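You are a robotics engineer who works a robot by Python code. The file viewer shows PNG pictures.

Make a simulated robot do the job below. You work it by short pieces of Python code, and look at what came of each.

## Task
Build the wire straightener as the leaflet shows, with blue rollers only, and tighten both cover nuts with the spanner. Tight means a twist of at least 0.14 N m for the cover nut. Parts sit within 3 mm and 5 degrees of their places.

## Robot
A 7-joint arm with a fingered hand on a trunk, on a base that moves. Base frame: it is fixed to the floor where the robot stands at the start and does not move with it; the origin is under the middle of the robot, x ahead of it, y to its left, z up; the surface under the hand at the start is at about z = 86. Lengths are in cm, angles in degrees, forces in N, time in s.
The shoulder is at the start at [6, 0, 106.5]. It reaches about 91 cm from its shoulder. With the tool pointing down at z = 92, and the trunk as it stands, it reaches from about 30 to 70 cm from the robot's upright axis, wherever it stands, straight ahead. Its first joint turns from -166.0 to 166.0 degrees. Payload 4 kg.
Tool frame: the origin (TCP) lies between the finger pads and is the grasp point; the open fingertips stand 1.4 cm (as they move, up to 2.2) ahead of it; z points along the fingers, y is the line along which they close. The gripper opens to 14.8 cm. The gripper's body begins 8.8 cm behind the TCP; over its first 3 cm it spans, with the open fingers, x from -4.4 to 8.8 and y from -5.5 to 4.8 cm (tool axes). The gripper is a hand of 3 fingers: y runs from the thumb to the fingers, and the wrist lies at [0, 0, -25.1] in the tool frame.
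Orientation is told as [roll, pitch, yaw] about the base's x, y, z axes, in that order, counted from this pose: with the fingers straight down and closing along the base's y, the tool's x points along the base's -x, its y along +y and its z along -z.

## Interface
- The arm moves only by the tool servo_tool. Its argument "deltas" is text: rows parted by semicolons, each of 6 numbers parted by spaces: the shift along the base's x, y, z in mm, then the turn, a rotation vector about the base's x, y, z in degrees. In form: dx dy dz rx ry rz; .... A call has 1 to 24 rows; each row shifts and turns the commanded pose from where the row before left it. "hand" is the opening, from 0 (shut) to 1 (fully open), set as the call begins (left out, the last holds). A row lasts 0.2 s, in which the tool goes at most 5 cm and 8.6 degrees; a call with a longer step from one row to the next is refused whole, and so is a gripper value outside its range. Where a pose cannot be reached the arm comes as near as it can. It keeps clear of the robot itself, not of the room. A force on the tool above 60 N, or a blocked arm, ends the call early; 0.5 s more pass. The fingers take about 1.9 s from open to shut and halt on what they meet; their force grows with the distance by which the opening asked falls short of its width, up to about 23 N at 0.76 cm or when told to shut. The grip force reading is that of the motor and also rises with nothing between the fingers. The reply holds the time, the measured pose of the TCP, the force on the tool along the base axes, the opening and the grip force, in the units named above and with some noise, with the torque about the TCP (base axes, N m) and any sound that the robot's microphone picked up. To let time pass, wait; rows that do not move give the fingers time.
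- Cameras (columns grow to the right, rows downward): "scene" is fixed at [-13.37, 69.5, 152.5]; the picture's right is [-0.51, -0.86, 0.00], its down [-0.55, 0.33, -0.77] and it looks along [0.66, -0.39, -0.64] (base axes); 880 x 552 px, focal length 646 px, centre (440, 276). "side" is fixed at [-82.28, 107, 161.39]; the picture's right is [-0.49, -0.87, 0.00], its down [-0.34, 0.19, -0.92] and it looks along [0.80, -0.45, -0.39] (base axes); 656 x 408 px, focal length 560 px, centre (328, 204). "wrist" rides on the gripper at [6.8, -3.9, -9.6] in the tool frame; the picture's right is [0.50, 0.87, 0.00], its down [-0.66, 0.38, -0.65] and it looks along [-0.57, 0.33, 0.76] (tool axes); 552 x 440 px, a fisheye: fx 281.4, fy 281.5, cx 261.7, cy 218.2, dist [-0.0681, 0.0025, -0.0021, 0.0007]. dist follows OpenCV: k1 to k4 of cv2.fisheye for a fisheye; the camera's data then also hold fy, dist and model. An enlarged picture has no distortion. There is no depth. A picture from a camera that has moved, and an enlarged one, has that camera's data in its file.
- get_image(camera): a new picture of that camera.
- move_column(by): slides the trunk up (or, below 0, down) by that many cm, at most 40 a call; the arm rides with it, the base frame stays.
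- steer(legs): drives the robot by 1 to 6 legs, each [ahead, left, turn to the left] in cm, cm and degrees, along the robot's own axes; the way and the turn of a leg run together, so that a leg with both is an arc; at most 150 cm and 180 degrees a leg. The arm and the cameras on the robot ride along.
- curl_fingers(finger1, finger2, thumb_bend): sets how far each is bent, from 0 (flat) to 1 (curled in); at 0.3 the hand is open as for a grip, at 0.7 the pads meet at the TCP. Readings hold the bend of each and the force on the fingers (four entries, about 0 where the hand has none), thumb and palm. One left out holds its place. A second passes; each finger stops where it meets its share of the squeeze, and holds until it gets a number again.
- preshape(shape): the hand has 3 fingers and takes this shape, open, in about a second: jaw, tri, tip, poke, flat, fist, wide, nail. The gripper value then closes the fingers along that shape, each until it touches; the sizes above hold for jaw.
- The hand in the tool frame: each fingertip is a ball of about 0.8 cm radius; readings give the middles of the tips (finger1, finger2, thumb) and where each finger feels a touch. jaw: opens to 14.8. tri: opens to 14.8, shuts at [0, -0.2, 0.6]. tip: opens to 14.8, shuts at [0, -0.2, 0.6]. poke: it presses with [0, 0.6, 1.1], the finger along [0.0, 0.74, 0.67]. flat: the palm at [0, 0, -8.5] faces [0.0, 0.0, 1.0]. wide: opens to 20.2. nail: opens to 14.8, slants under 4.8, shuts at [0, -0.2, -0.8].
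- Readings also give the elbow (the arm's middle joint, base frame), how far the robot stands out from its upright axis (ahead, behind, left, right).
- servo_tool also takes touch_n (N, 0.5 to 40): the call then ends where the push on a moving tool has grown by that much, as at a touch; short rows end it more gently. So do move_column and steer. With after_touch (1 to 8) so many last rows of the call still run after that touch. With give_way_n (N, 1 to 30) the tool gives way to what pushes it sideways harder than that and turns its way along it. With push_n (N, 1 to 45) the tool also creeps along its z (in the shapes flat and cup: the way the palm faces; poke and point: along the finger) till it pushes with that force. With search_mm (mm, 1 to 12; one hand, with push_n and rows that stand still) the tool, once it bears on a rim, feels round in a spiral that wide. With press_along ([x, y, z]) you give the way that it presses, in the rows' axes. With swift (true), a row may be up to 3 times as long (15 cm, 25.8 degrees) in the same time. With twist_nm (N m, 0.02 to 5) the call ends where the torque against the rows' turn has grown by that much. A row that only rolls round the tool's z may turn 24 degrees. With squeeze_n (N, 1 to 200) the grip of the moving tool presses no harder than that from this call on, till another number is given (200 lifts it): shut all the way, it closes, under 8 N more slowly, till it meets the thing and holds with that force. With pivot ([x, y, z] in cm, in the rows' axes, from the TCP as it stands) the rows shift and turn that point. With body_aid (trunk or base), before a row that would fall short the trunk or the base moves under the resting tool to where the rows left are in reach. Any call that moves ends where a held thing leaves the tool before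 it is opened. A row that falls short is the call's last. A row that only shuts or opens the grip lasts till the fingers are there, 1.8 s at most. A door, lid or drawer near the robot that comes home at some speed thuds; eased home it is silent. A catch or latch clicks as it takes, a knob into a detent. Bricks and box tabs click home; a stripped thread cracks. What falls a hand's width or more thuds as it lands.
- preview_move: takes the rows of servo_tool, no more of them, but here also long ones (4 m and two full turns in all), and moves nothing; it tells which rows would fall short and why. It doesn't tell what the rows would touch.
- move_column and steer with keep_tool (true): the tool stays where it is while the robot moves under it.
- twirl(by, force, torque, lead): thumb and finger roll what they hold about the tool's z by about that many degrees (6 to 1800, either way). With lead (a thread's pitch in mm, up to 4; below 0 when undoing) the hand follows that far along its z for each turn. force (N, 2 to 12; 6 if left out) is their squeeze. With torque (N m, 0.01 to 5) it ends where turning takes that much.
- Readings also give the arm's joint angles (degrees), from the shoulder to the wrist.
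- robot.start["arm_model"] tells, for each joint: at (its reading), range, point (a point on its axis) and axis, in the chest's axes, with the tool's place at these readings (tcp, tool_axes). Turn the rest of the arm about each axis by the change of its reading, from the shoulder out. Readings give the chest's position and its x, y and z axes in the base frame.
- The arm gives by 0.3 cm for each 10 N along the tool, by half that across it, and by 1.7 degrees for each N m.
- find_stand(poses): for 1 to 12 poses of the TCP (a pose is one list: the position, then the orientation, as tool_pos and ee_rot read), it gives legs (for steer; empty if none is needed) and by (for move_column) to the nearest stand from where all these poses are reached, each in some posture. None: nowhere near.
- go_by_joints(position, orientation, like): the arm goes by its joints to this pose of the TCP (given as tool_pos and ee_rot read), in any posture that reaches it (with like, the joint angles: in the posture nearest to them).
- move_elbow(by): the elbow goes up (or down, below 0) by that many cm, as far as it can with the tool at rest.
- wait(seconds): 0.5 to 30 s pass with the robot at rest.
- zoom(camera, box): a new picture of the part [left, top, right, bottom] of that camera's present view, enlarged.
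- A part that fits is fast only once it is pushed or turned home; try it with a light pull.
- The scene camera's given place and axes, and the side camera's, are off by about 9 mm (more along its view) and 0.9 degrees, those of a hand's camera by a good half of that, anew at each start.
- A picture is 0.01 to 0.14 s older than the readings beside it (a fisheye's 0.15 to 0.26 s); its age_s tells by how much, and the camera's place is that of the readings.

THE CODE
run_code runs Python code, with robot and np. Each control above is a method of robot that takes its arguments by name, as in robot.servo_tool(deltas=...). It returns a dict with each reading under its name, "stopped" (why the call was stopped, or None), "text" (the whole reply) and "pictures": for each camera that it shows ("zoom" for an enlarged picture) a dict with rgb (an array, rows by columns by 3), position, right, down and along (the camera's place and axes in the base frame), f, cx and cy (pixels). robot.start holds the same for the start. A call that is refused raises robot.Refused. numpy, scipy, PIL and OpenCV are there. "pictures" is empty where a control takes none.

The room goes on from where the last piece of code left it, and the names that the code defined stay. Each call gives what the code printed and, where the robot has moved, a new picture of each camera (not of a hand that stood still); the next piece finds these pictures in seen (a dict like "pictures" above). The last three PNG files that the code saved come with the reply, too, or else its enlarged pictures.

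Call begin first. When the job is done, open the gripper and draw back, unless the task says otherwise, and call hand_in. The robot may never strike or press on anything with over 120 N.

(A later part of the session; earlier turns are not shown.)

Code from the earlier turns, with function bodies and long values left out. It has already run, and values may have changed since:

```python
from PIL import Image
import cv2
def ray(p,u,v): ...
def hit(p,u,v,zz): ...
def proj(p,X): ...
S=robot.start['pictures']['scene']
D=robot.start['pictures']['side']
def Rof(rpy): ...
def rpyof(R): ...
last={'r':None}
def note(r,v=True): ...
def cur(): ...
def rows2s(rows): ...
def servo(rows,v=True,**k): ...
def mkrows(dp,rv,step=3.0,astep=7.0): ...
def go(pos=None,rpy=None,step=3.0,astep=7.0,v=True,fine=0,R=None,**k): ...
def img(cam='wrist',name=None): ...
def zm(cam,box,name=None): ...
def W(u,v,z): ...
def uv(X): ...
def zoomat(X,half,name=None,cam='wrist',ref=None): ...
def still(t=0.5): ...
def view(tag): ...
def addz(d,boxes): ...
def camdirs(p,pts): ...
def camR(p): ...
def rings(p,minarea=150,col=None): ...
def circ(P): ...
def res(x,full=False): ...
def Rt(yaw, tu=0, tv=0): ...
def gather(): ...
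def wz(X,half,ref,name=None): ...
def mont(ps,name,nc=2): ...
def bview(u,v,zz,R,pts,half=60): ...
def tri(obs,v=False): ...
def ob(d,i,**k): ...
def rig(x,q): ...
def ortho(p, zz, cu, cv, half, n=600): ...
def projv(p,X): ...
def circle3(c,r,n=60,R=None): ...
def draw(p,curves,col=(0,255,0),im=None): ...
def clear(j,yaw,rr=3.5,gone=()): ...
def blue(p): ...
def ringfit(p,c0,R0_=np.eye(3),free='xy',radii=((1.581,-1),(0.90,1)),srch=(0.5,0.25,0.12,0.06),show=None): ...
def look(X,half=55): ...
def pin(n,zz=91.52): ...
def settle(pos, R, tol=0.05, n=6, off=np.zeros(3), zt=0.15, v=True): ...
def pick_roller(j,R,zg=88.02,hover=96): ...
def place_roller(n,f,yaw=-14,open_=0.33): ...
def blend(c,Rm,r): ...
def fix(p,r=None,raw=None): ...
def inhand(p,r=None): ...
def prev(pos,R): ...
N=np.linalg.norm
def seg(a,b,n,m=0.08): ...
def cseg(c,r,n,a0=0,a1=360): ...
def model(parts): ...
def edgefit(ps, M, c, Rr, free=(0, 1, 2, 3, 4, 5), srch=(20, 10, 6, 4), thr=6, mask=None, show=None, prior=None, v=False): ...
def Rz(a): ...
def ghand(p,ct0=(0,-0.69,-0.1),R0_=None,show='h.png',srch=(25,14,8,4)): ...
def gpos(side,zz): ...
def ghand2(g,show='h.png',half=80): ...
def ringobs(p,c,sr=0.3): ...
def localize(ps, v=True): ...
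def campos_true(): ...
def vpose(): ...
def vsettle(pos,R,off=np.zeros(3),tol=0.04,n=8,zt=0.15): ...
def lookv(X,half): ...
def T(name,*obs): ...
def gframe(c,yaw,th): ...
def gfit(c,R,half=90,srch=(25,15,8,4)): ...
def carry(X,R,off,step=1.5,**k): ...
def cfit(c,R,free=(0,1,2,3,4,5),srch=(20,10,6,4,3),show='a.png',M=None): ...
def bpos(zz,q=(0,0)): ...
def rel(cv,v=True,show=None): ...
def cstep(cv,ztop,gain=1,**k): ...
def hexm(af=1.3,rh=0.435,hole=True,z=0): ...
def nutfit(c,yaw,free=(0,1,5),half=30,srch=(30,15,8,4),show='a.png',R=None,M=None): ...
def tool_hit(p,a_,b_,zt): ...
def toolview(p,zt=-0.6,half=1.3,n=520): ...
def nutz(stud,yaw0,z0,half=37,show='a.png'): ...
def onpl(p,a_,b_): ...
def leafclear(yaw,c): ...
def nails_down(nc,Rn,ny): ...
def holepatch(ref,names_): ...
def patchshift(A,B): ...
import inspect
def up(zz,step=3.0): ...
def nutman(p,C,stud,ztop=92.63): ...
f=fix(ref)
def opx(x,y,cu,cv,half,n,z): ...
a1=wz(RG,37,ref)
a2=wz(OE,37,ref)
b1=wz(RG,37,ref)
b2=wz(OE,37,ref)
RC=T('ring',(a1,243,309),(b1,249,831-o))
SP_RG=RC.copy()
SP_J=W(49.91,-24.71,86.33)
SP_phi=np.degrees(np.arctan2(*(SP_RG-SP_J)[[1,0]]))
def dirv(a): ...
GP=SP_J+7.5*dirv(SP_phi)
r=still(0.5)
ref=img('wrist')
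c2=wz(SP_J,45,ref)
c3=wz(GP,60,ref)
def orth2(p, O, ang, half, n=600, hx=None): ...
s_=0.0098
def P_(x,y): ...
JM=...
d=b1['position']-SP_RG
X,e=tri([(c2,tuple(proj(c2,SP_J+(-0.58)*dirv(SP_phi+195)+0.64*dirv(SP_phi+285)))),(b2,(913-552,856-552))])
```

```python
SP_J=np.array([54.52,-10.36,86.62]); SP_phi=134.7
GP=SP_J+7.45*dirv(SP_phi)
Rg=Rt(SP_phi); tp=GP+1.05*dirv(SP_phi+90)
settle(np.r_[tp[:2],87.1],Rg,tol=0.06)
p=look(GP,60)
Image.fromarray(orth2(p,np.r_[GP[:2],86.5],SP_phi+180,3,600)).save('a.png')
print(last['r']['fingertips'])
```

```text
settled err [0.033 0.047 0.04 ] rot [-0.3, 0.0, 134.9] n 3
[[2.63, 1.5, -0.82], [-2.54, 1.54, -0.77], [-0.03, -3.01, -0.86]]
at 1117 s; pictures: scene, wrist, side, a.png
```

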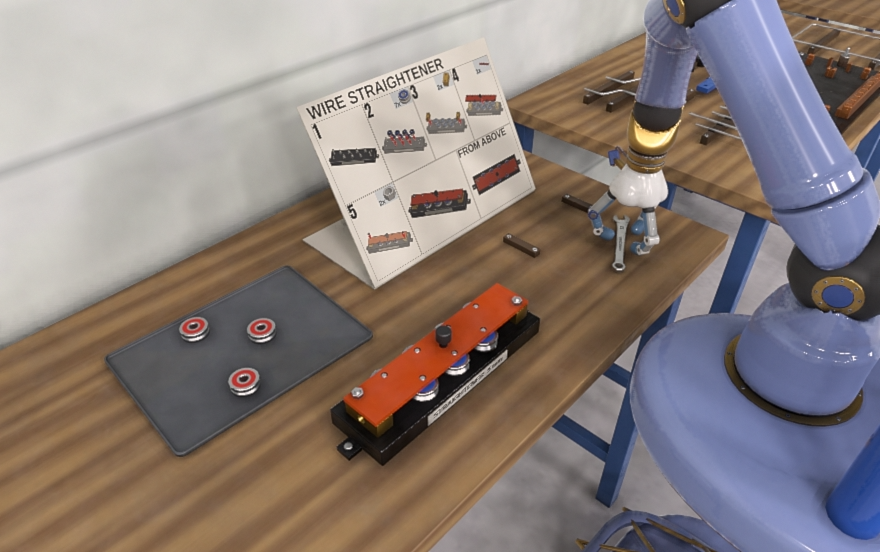

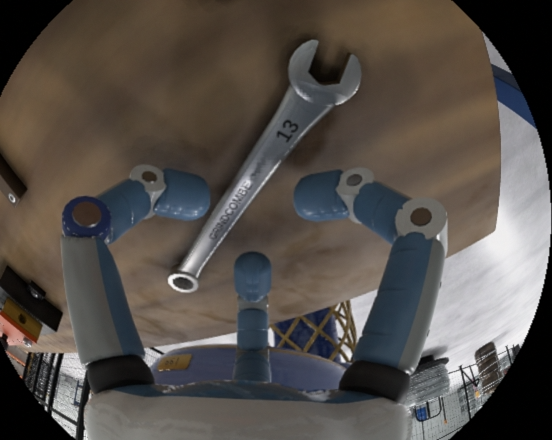

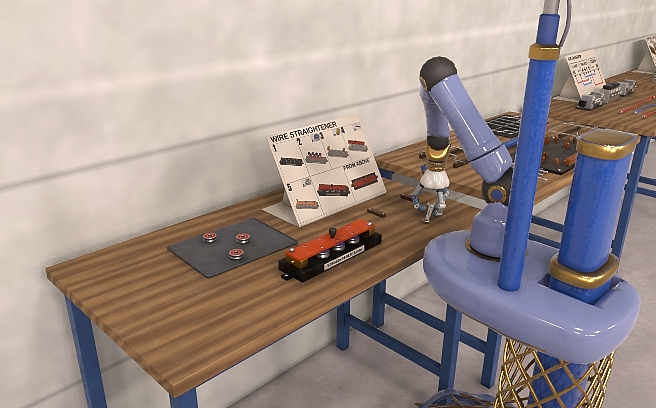

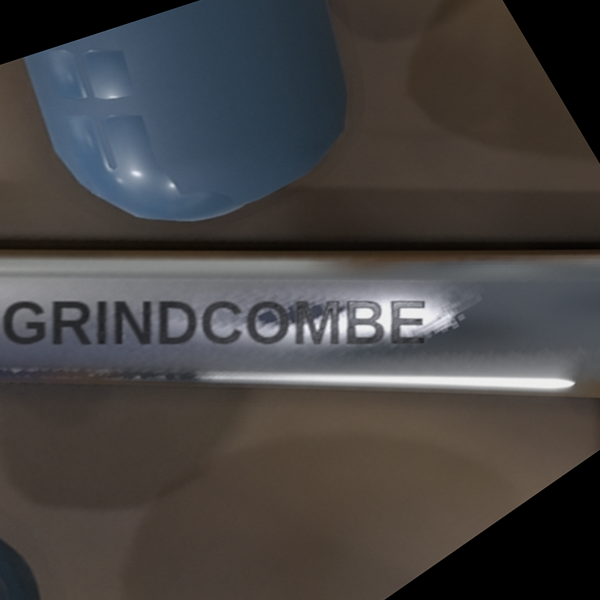

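```python
def gs(r=None):
    r=r or last['r']; print('  ff',r['finger forces'],'touch',r.get('touch'),'tips',r['fingertips'],'gap',r['finger_gap'])
d=0.15*dirv(SP_phi+90)
servo([[d[0]*10,d[1]*10,0,0,0,0]],v=False)
r=servo([[0,0,-1,0,0,0]]*18,touch_n=2.5); gs()
r=servo([[0]*6]*3,push_n=4); gs()
r=servo([[0]*6]*12,hand=0,squeeze_n=5,push_n=4); gs()
r=servo([[0]*6]*5,push_n=4); gs()
p=look(GP,50)
```

```text
t 1120.6 pos [48.33, -5.91, 85.95] rot [0.2, 0.0, 134.9] F [0.4, -0.3, 1.7] T [0.03, 0.02, 0.01] gap 4.67 gf 0.0 STOP:stopped in row 13: the force on the tool changed by as much as was asked; the commanded pose now lies on the row's line, as far along as the tool got
  ff [0.2, 0.8, 0.0, 0.0, 0.0, 0.0] touch [None, [-2.38, 1.12, -0.02], None] tips [[2.63, 1.5, -0.82], [-2.54, 1.54, -0.77], [-0.03, -3.01, -0.86]] gap 4.67
t 1121.7 pos [48.35, -5.89, 85.9] rot [0.1, 0.0, 134.9] F [0.07, 0.36, 2.51] T [-0.01, 0.03, -0.02] gap 4.32 gf 0.1 
  ff [1.3, 1.4, 0.0, 0.0, 1.1, 0.0] touch [[2.18, 1.1, -0.03], [-2.27, 1.14, -0.02], [0.04, -2.95, -0.14]] tips [[2.59, 1.48, -0.74], [-2.52, 1.47, -0.94], [-0.03, -3.01, -0.86]] gap 4.32
t 1124.4 pos [48.34, -5.94, 85.96] rot [0.1, 0.0, 134.9] F [-0.2, -0.23, 4.32] T [-0.01, 0.01, 0.01] gap 1.04 gf 5.0 
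  ff [5.6, 5.7, 0.1, 0.1, 4.9, 0.1] touch [[0.31, 0.25, -0.47], [-0.35, 0.23, -0.39], [0.0, -1.5, -0.53]] tips [[0.62, 0.49, -0.81], [-0.75, 0.34, -0.78], [0.04, -1.98, -0.82]] gap 1.04
t 1125.5 pos [48.34, -5.94, 85.94] rot [0.1, 0.0, 134.9] F [-0.11, -0.19, 3.35] T [0.06, -0.05, -0.01] gap 1.08 gf 4.6 
  ff [6.3, 7.0, 0.0, 0.1, 6.2, 0.1] touch [[0.26, 0.3, -0.44], [-0.26, 0.19, -0.44], [0.07, -1.51, -0.53]] tips [[0.62, 0.49, -0.81], [-0.75, 0.34, -0.78], [0.04, -1.98, -0.82]] gap 1.08
at 1126 s; pictures: scene, wrist, side, 1551_zoom.png
```

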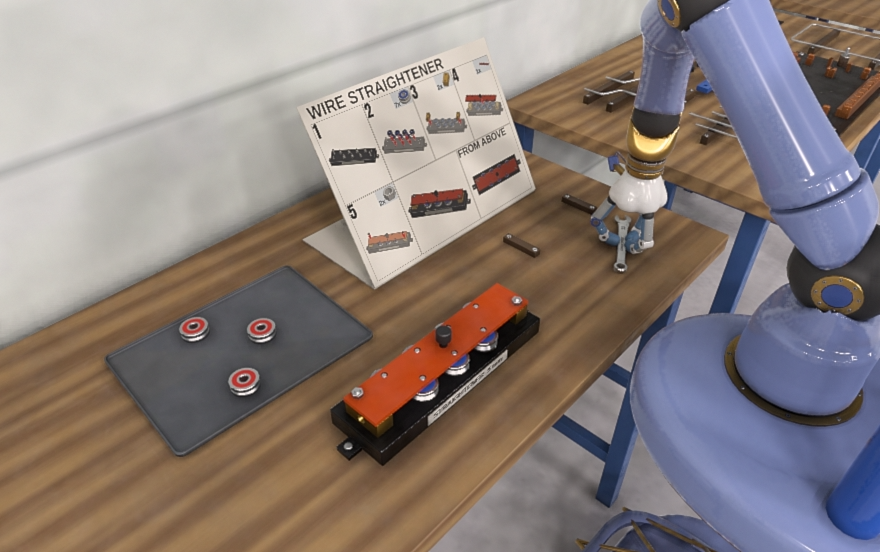

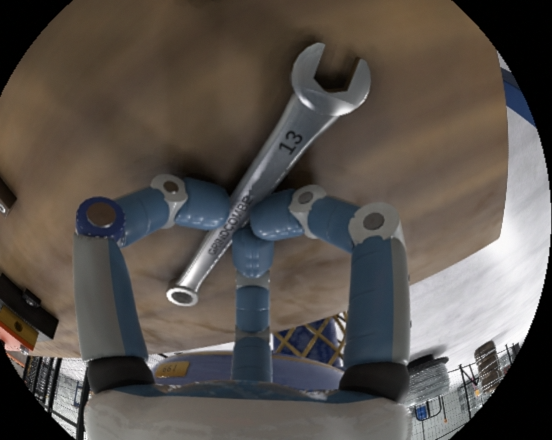

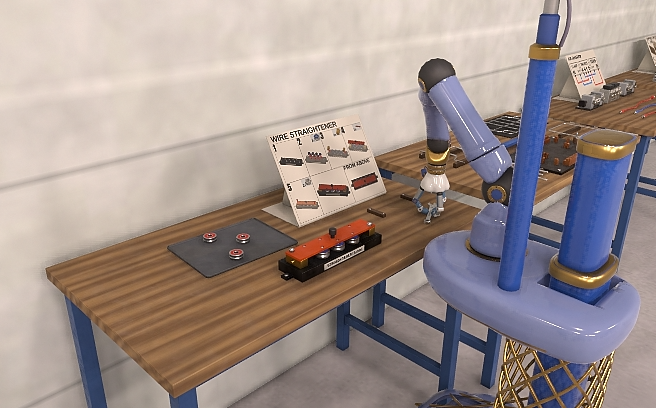

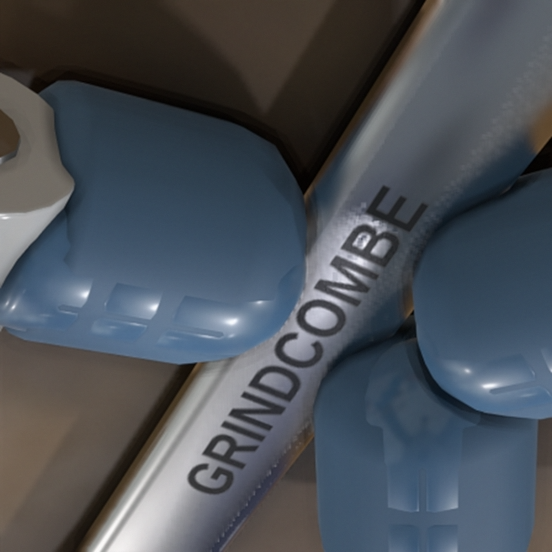

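```python
def jfit(ct=None,Rj=None,half=45,show='a.png',free=(0,1,2,5),srch=(25,12,6,3)):
    # jaw pose, guess in the tool frame
    r=still(0.5); p0,Rc=cur()
    ct=last['ct'] if ct is None else ct; Rj=last['Rj'] if Rj is None else Rj
    ref=img('wrist'); p=wz(p0+Rc@ct,half,ref)
    g=edgefit(p,JM,p['ptool']+p['Rtool']@ct,p['Rtool']@Rj,free=free,srch=srch,thr=10,show=show); g['p']=p
    g['ct']=p['Rtool'].T@(g['c']-p['ptool']); g['Rj']=p['Rtool'].T@g['R']
    print('jaw',g['c'],'yaw %.1f'%g['yaw'],'ct',g['ct'],'inl',g['inl'],g['n'])
    if g['inl']>35: last['ct']=g['ct']; last['Rj']=g['Rj']
    return g
p0,Rc=cur()
g=jfit(Rc.T@(SP_J+0.2*dirv(SP_phi+90)-p0),Rc.T@Rz(SP_phi+195),half=55)
r=servo([[0,0,3,0,0,0]]*4); gs()
for i in range(3):
    r=still(1.0); print(r['mean force']); gs()
g=jfit(half=55,show='b.png')
```

```text
jaw [ 54.265 -10.601  86.579] yaw -30.0 ct [ 7.491 -0.924 -0.581] inl 60 62
t 1127.6 pos [48.44, -5.9, 86.99] rot [0.2, 0.0, 134.9] F [-0.5, -0.1, -1.3] T [-0.01, 0.01, -0.02] gap 0.88 gf 5.8 
  ff [5.7, 6.6, 0.0, 0.0, 7.1, 0.0] touch [[0.3, 0.29, -0.26], [-0.33, 0.09, -0.35], [0.06, -1.46, -0.19]] tips [[0.62, 0.49, -0.81], [-0.75, 0.34, -0.78], [0.02, -1.86, -0.83]] gap 0.88
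[-0.01, -0.08, -0.79]
  ff [5.7, 6.6, 0.0, 0.0, 7.2, 0.0] touch [[0.29, 0.18, -0.23], [-0.26, 0.04, -0.28], [0.06, -1.54, -0.24]] tips [[0.62, 0.49, -0.81], [-0.75, 0.34, -0.78], [0.02, -1.86, -0.83]] gap 0.88
[-0.05, 0.03, -0.74]
  ff [5.7, 6.6, 0.0, 0.1, 7.1, 0.1] touch [[0.27, 0.24, -0.32], [-0.33, 0.04, -0.28], [0.1, -1.51, -0.22]] tips [[0.62, 0.49, -0.81], [-0.75, 0.34, -0.78], [0.02, -1.86, -0.83]] gap 0.88
[-0.33, -0.13, -0.63]
  ff [5.7, 6.6, 0.0, 0.1, 7.1, 0.0] touch [[0.36, 0.15, -0.33], [-0.33, 0.13, -0.32], [0.1, -1.46, -0.22]] tips [[0.62, 0.49, -0.81], [-0.75, 0.34, -0.78], [0.02, -1.86, -0.83]] gap 0.88
jaw [ 54.426 -10.581  87.596] yaw -30.3 ct [ 7.545 -0.916 -0.594] inl 54 66
at 1131 s; pictures: scene, wrist, side, a.png, b.png
```

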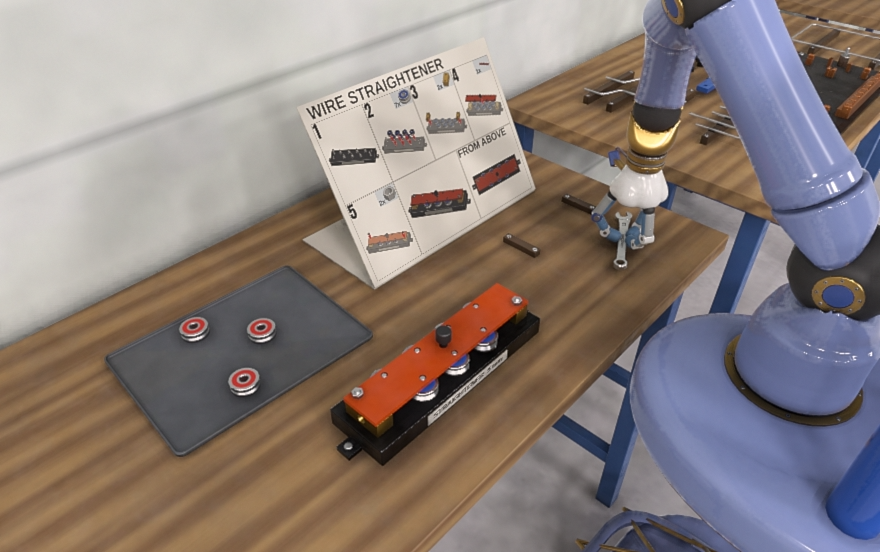

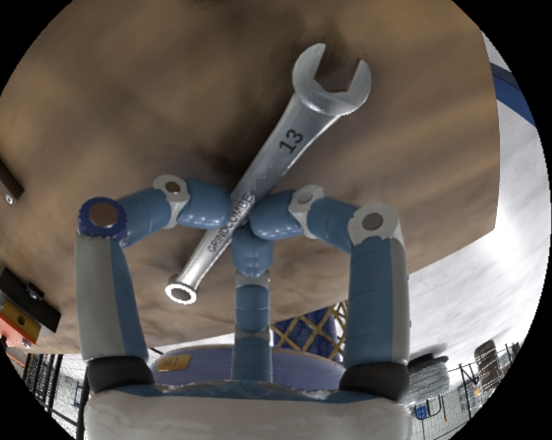

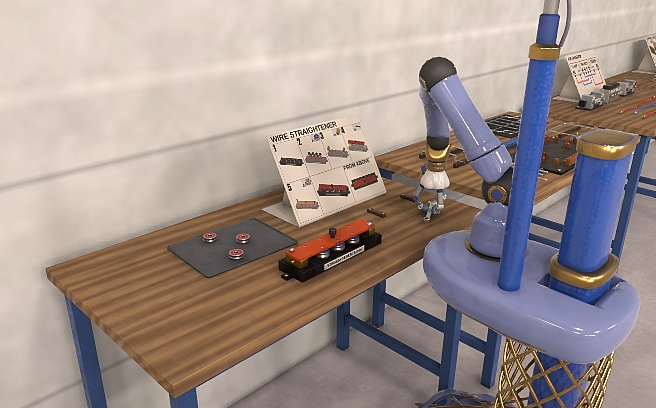

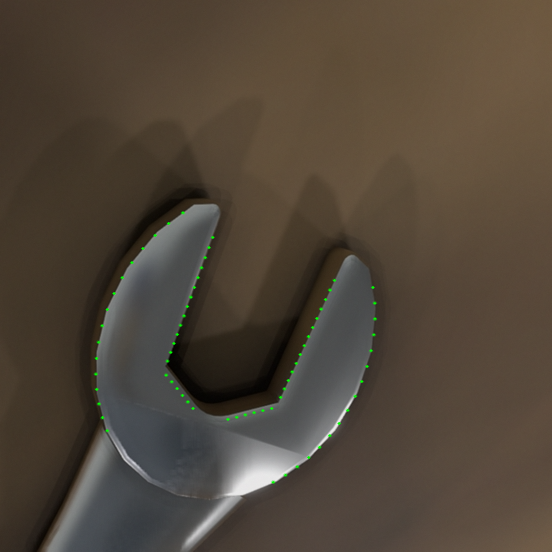

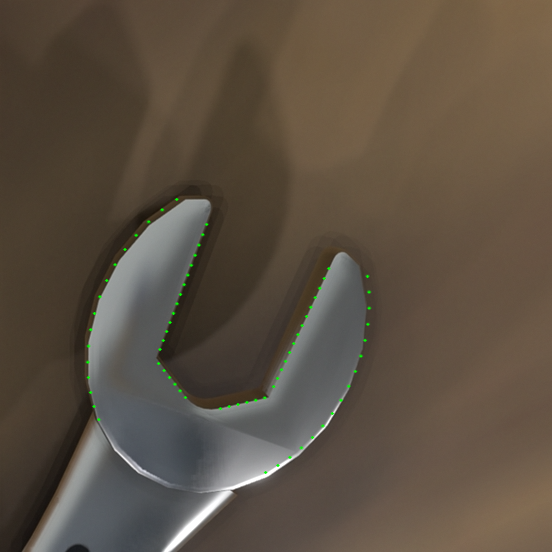

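```python
def snap():
    return [zm('wrist',b)['rgb'] for b in ([275,25,385,135],[200,170,290,260],[145,255,220,330])]
s0=snap(); r=still(30); print(r['mean force']); gs(); s1=snap()
mont(s0+s1,'a.png',3)
for a,b in zip(s0,s1):
    print(cv2.phaseCorrelate(cv2.cvtColor(a,cv2.COLOR_RGB2GRAY).astype(np.float32),cv2.cvtColor(b,cv2.COLOR_RGB2GRAY).astype(np.float32)))
q=proj(D,cur()[0]); zm('side',[q[0]-40,q[1]-20,q[0]+40,q[1]+30],'b.png')
q=proj(S,cur()[0]); zm('scene',[q[0]-50,q[1]-22,q[0]+50,q[1]+45],'c.png');
```

```text
[-0.01, 0.05, -0.73]
  ff [5.8, 6.6, 0.1, 0.0, 7.3, 0.0] touch [[0.35, 0.33, -0.34], [-0.27, 0.08, -0.3], [0.09, -1.49, -0.01]] tips [[0.62, 0.49, -0.81], [-0.75, 0.34, -0.78], [0.02, -1.86, -0.83]] gap 0.89
((0.19601775454077597, 0.09123198284584078), 0.9882543500006935)
((-0.046728074074678716, 0.009284988228614566), 0.9936038366990325)
((-0.32346692576345504, 0.0065633681202825755), 1.0016366591056187)
at 1161 s; pictures: scene, wrist, side, a.png, b.png, c.png
```

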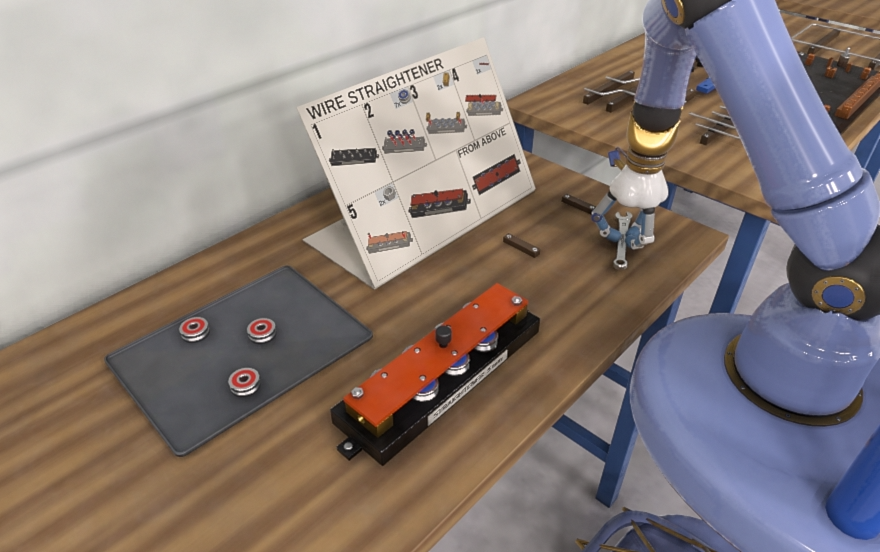

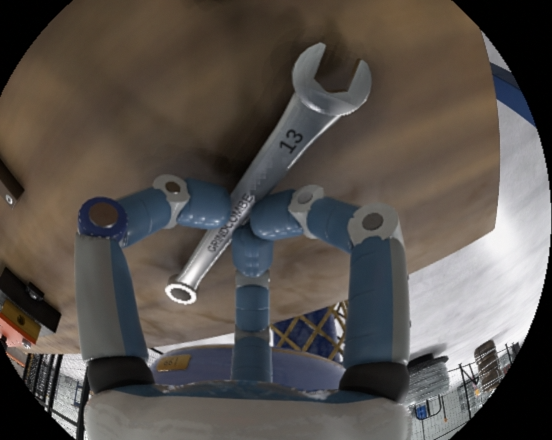

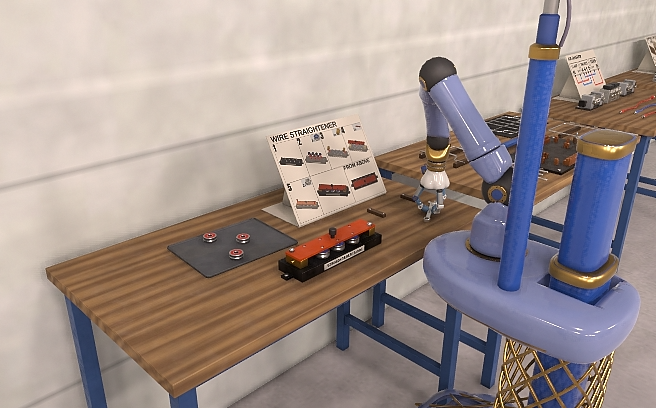

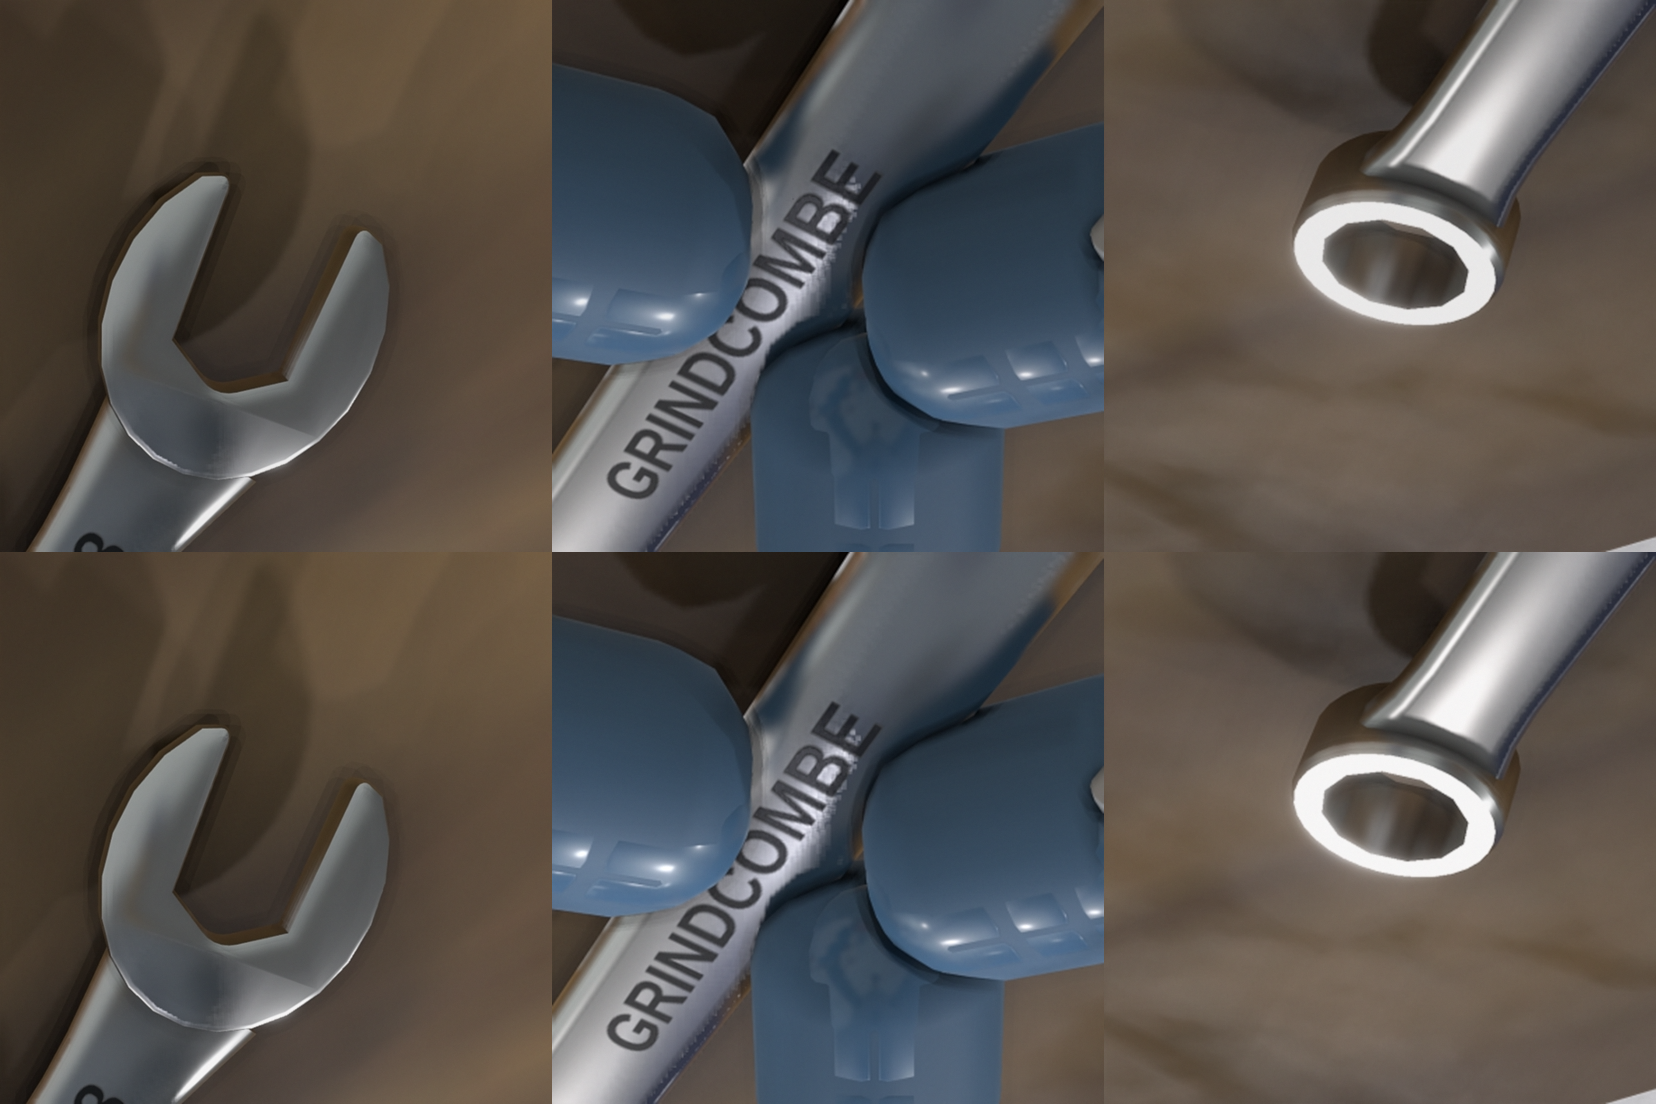

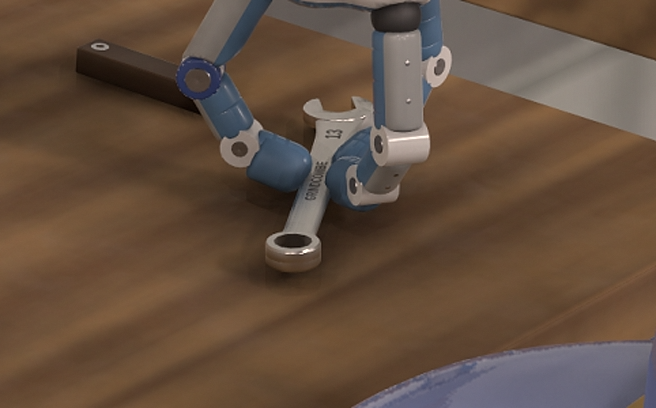

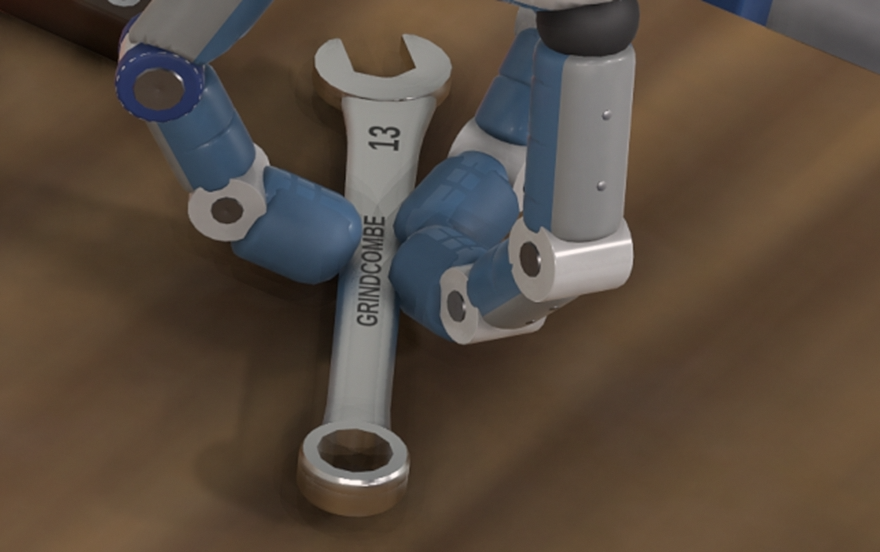

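```python
def shift(s0,s1): return [np.round(cv2.phaseCorrelate(cv2.cvtColor(a,cv2.COLOR_RGB2GRAY).astype(np.float32),cv2.cvtColor(b,cv2.COLOR_RGB2GRAY).astype(np.float32))[0],1) for a,b in zip(s0,s1)]
servo([[0,0,-2,0,0,0]]*2,v=False)
for sq in (8,11):
    r=servo([[0]*6]*5,hand=0,squeeze_n=sq); gs(); s2=snap(); print(sq,shift(s1,s2))
    if r['stopped'] or r['finger_gap']<0.5: break
r=still(3); gs(); s3=snap(); print(shift(s1,s3),r['mean force'])
mont(s1+s3,'a.png',3)
```

```text
t 1162.9 pos [48.57, -5.85, 86.64] rot [0.2, 0.0, 134.9] F [0.22, -0.14, -0.75] T [0.04, 0.0, -0.02] gap 0.89 gf 5.4 
  ff [5.9, 6.7, 0.1, 0.0, 7.1, 0.0] touch [[0.26, 0.13, -0.26], [-0.22, 0.14, -0.3], [0.18, -1.5, -0.11]] tips [[0.62, 0.49, -0.81], [-0.75, 0.34, -0.78], [0.02, -1.86, -0.83]] gap 0.89
8 [array([0.1, 0. ]), array([0., 0.]), array([-0.1, -0. ])]
t 1164.0 pos [48.57, -5.85, 86.64] rot [0.2, 0.0, 134.9] F [-0.13, -0.19, -1.07] T [-0.03, 0.01, 0.03] gap 0.89 gf 4.9 
  ff [5.7, 6.8, 0.1, 0.1, 7.3, 0.0] touch [[0.3, 0.28, -0.29], [-0.27, 0.1, -0.32], [0.08, -1.54, -0.16]] tips [[0.62, 0.49, -0.81], [-0.75, 0.34, -0.78], [0.02, -1.86, -0.83]] gap 0.89
11 [array([0.1, 0. ]), array([0., 0.]), array([-0.1, -0. ])]
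  ff [5.9, 6.7, 0.1, 0.0, 7.1, 0.1] touch [[0.36, 0.29, -0.23], [-0.23, 0.1, -0.36], [0.12, -1.48, -0.13]] tips [[0.62, 0.49, -0.81], [-0.75, 0.34, -0.78], [0.02, -1.86, -0.83]] gap 0.89
[array([0.1, 0. ]), array([0., 0.]), array([-0.1,  0. ])] [0.02, 0.01, -0.86]
at 1167 s; pictures: scene, wrist, side, a.png
```

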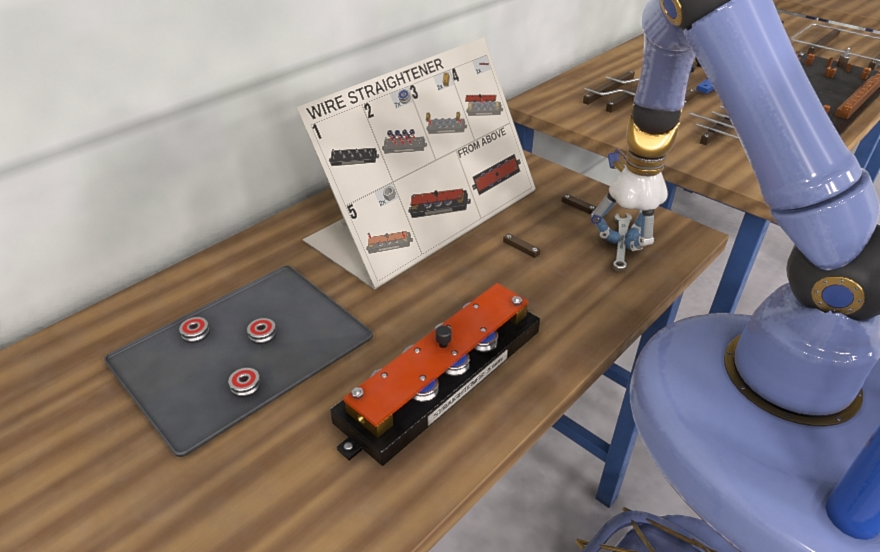

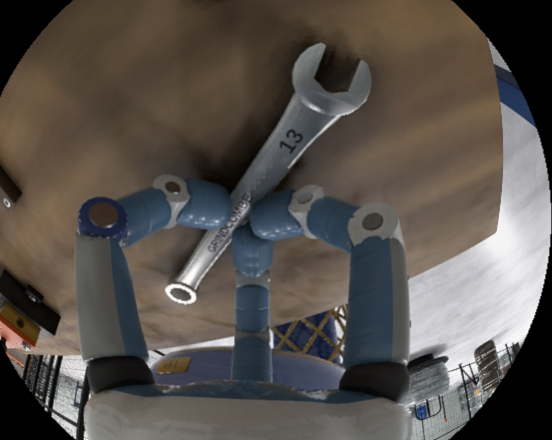

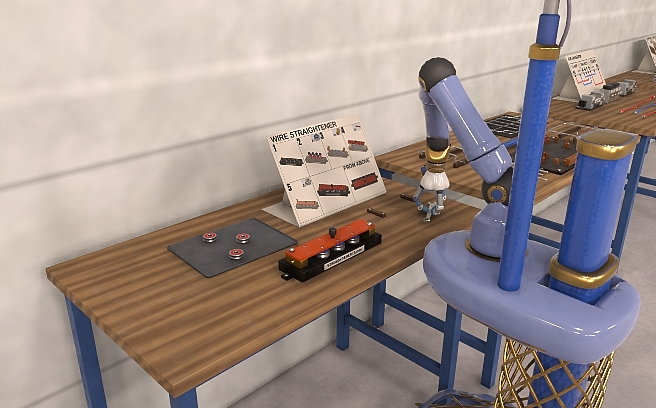

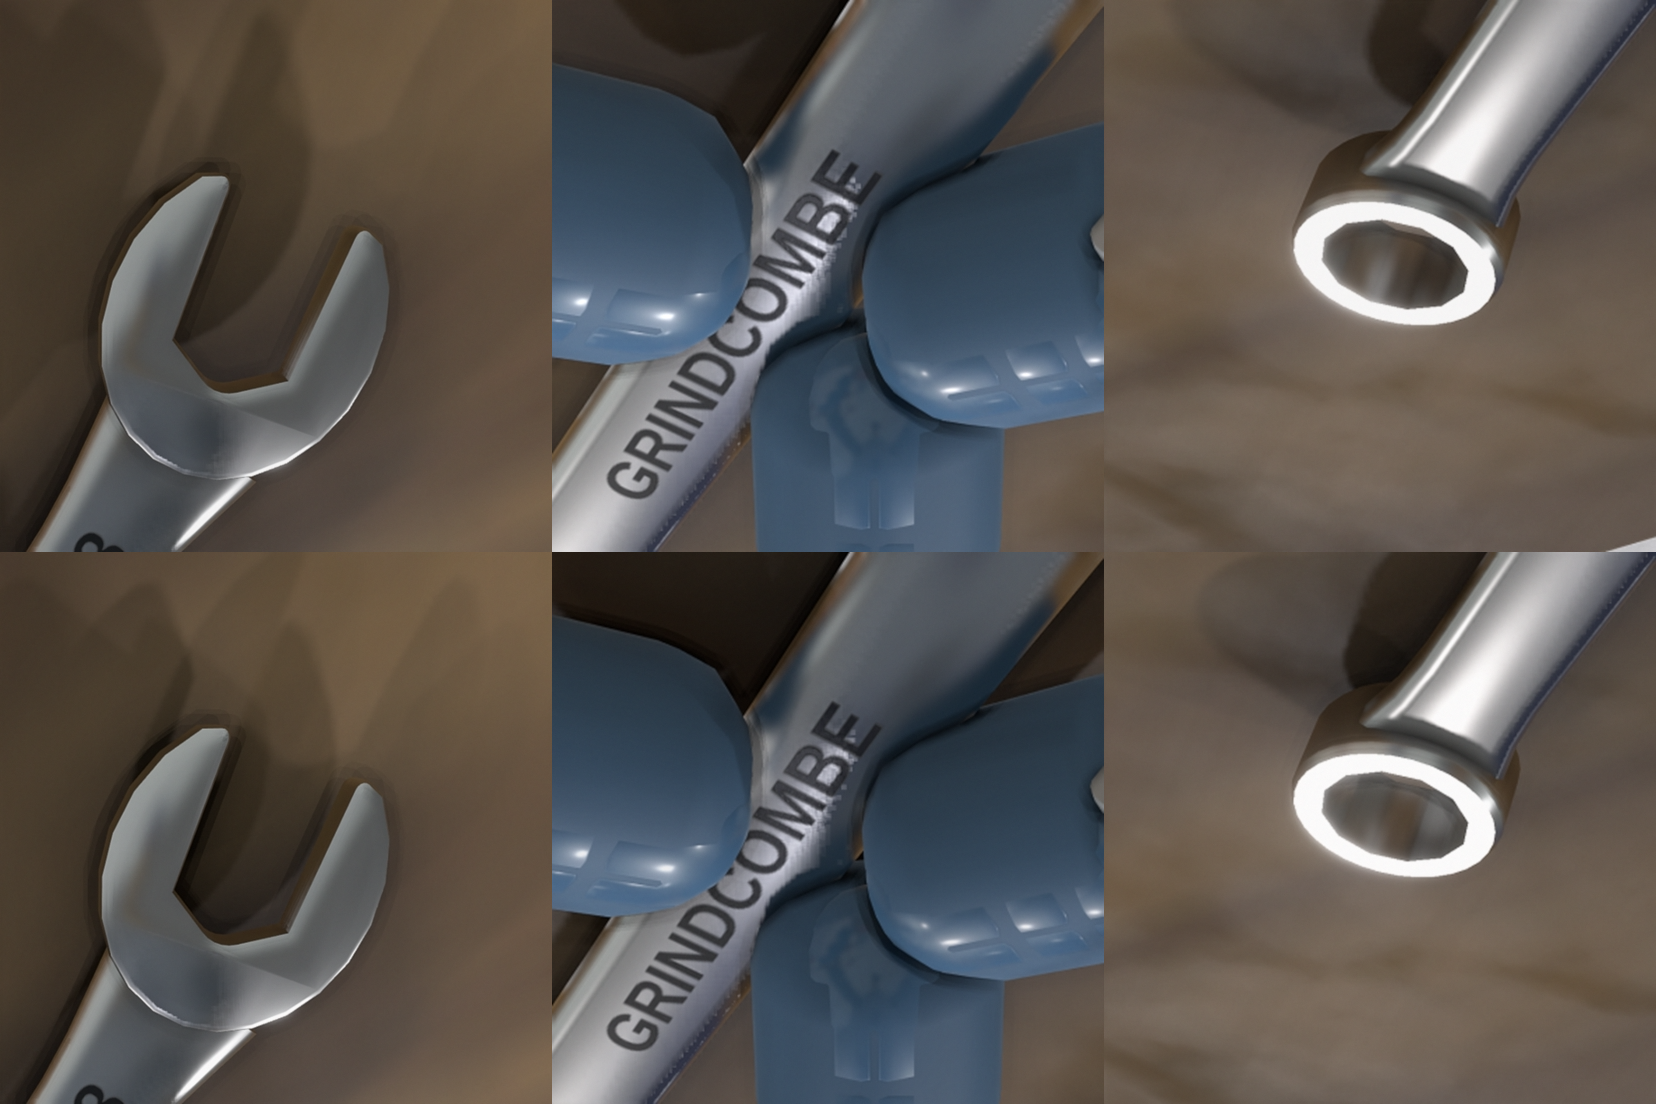

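```python
servo([[0]*6]*2,hand=0,squeeze_n=6,v=False)
p0,_=cur()
go(np.r_[p0[:2],88.2],step=0.5,v=False)
for y in (SP_phi+50,SP_phi+100,SP_phi+150,SP_phi+200.6):
    r=go(np.r_[p0[:2],88.2],R=Rt(y),astep=4); gs(); s4=snap(); print(shift(s3,s4))
    if r['stopped']: break
g=jfit(half=55)
```

```text
t 1171.6 pos [48.59, -5.96, 88.32] rot [-0.2, 0.3, -175.6] F [0.1, 0.2, -0.3] T [0.02, 0.02, 0.0] gap 0.89 gf 4.5 
  ff [6.2, 7.0, 0.0, 0.1, 7.9, 0.1] touch [[0.28, 0.13, -0.36], [-0.29, 0.12, -0.29], [0.11, -1.55, -0.08]] tips [[0.62, 0.49, -0.81], [-0.75, 0.34, -0.78], [0.02, -1.86, -0.83]] gap 0.89
[array([1.2, 0.5]), array([-0.3, -0.2]), array([-1.4, -1. ])]
t 1174.7 pos [48.6, -5.88, 88.01] rot [0.2, -0.3, -125.3] F [-0.1, 0.1, -0.2] T [-0.01, -0.01, -0.01] gap 0.89 gf 4.7 
  ff [6.4, 7.0, 0.0, 0.0, 8.3, 0.1] touch [[0.29, 0.16, -0.29], [-0.28, 0.1, -0.36], [0.06, -1.53, -0.07]] tips [[0.62, 0.49, -0.81], [-0.75, 0.34, -0.78], [0.02, -1.86, -0.83]] gap 0.89
[array([1.7, 1.2]), array([-0.5, -0.1]), array([-0.9,  0.9])]
t 1177.5 pos [48.56, -5.88, 88.27] rot [0.1, -0.1, -75.4] F [0.2, -0.6, 0.0] T [0.0, -0.01, -0.03] gap 0.88 gf 4.8 
  ff [6.3, 7.2, 0.0, 0.1, 8.5, 0.0] touch [[0.33, 0.21, -0.29], [-0.31, 0.11, -0.39], [0.17, -1.44, -0.11]] tips [[0.62, 0.49, -0.81], [-0.75, 0.34, -0.78], [0.02, -1.86, -0.83]] gap 0.88
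[array([1.6, 1.3]), array([-0.5, -0.1]), array([0.2, 1.1])]
t 1180.4 pos [48.6, -5.76, 88.13] rot [-0.1, 0.3, -24.2] F [0.4, 0.6, -0.4] T [0.01, -0.03, -0.03] gap 0.88 gf 5.2 
  ff [6.5, 7.2, 0.0, 0.1, 8.6, 0.1] touch [[0.27, 0.2, -0.29], [-0.31, 0.07, -0.29], [0.12, -1.45, -0.07]] tips [[0.62, 0.49, -0.81], [-0.75, 0.34, -0.78], [0.02, -1.86, -0.83]] gap 0.88
[array([2.6, 1.2]), array([-0.8, -0.4]), array([-5.3, -1.2])]
jaw [41.399 -3.494 88.799] yaw 170.5 ct [ 7.548 -0.883 -0.615] inl 53 64
at 1181 s; pictures: scene, wrist, side, a.png
```

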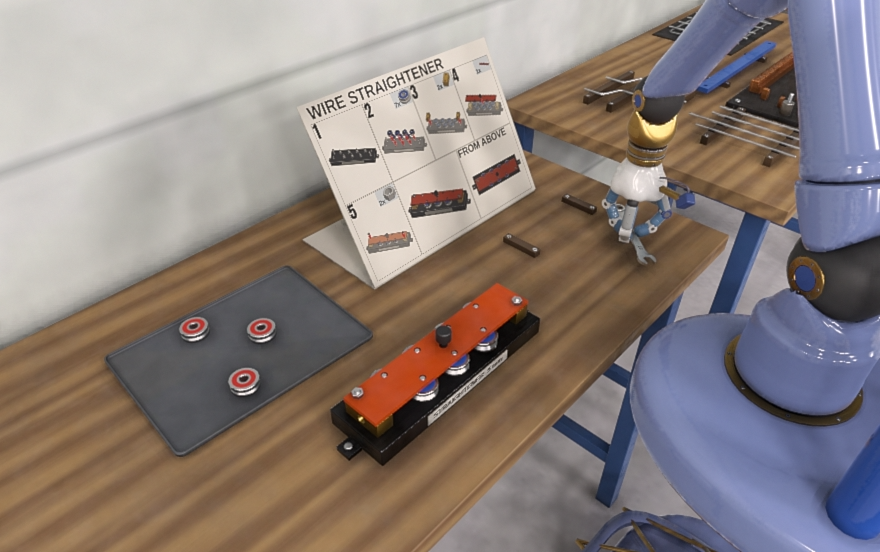

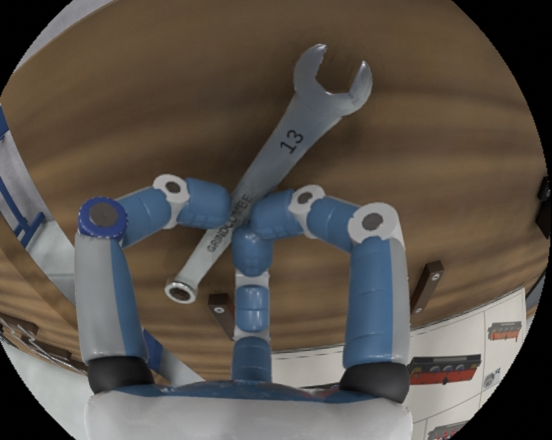

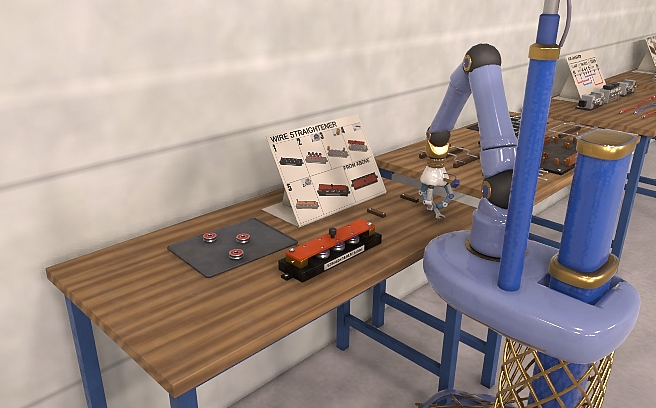

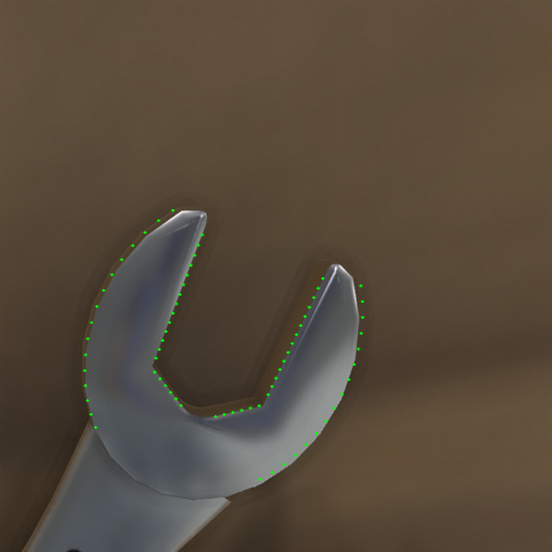

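```python
hd=np.array([-np.cos(np.radians(15)),np.sin(np.radians(15)),0])   # handle direction in jaw frame
hn=np.array([hd[1],-hd[0],0])
RGm=model([cseg(hd*15.22+[0,0,0.12],0.735,24),cseg(hd*15.22+[0,0,0.12],1.03,14,90,270)])
# check the ring model on the picture where it lay flat
g0=edgefit(a1,RGm,SP_J,Rz(SP_phi+195),free=(0,1,2),srch=(25,12,6,3),thr=10); print('ring on bench',g0['c']-SP_J,g0['inl'],g0['n'])
def sfit(show='a.png'):
    r=still(0.5); ref=img('wrist'); f=fix(ref); c=f['ptool']+f['Rtool']@last['ct']; Rj=f['Rtool']@last['Rj']
    pj=wz(c,48,ref); pr=wz(c+Rj@(hd*15.22),37,ref)
    gj=edgefit(pj,JM,c,Rj,free=(0,1,2,3,4,5),srch=(12,6,3,2),thr=10,show=show)
    gr=edgefit(pr,model([cseg([0,0,0],0.735,24),cseg([0,0,0],1.03,14,90,270)]),c+Rj@(hd*15.22+[0,0,0.12]),Rj,free=(0,1,2,3,4),srch=(25,12,6,3),thr=10,show='b.png')
    print('jaw',gj['c'],'normal',gj['R'][:,2],'roll',np.degrees(np.arcsin((gj['R']@hn)[2])),'pitch',np.degrees(np.arcsin((gj['R']@hd)[2])),gj['inl'],gj['n'])
    print('ring',gr['c'],'roll',np.degrees(np.arcsin((gr['R']@hn)[2])),'pitch',np.degrees(np.arcsin((gr['R']@hd)[2])),gr['inl'],gr['n'])
    return gj,gr
gj,gr=sfit()
q=proj(S,cur()[0]); zm('scene',[q[0]-45,q[1]-22,q[0]+55,q[1]+45],'c.png');
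```

```text
ring on bench [ 0.14  -0.088 -0.103] 31 38
jaw [41.454 -3.422 88.491] normal [-0.125 -0.1    0.987] roll -8.352675357216441 pitch 3.897786250489915 62 66
ring [55.241 -9.931 88.709] roll -5.343876619211352 pitch 0.8427537790473024 35 38
at 1181 s; pictures: scene, wrist, side, a.png, b.png, c.png
```

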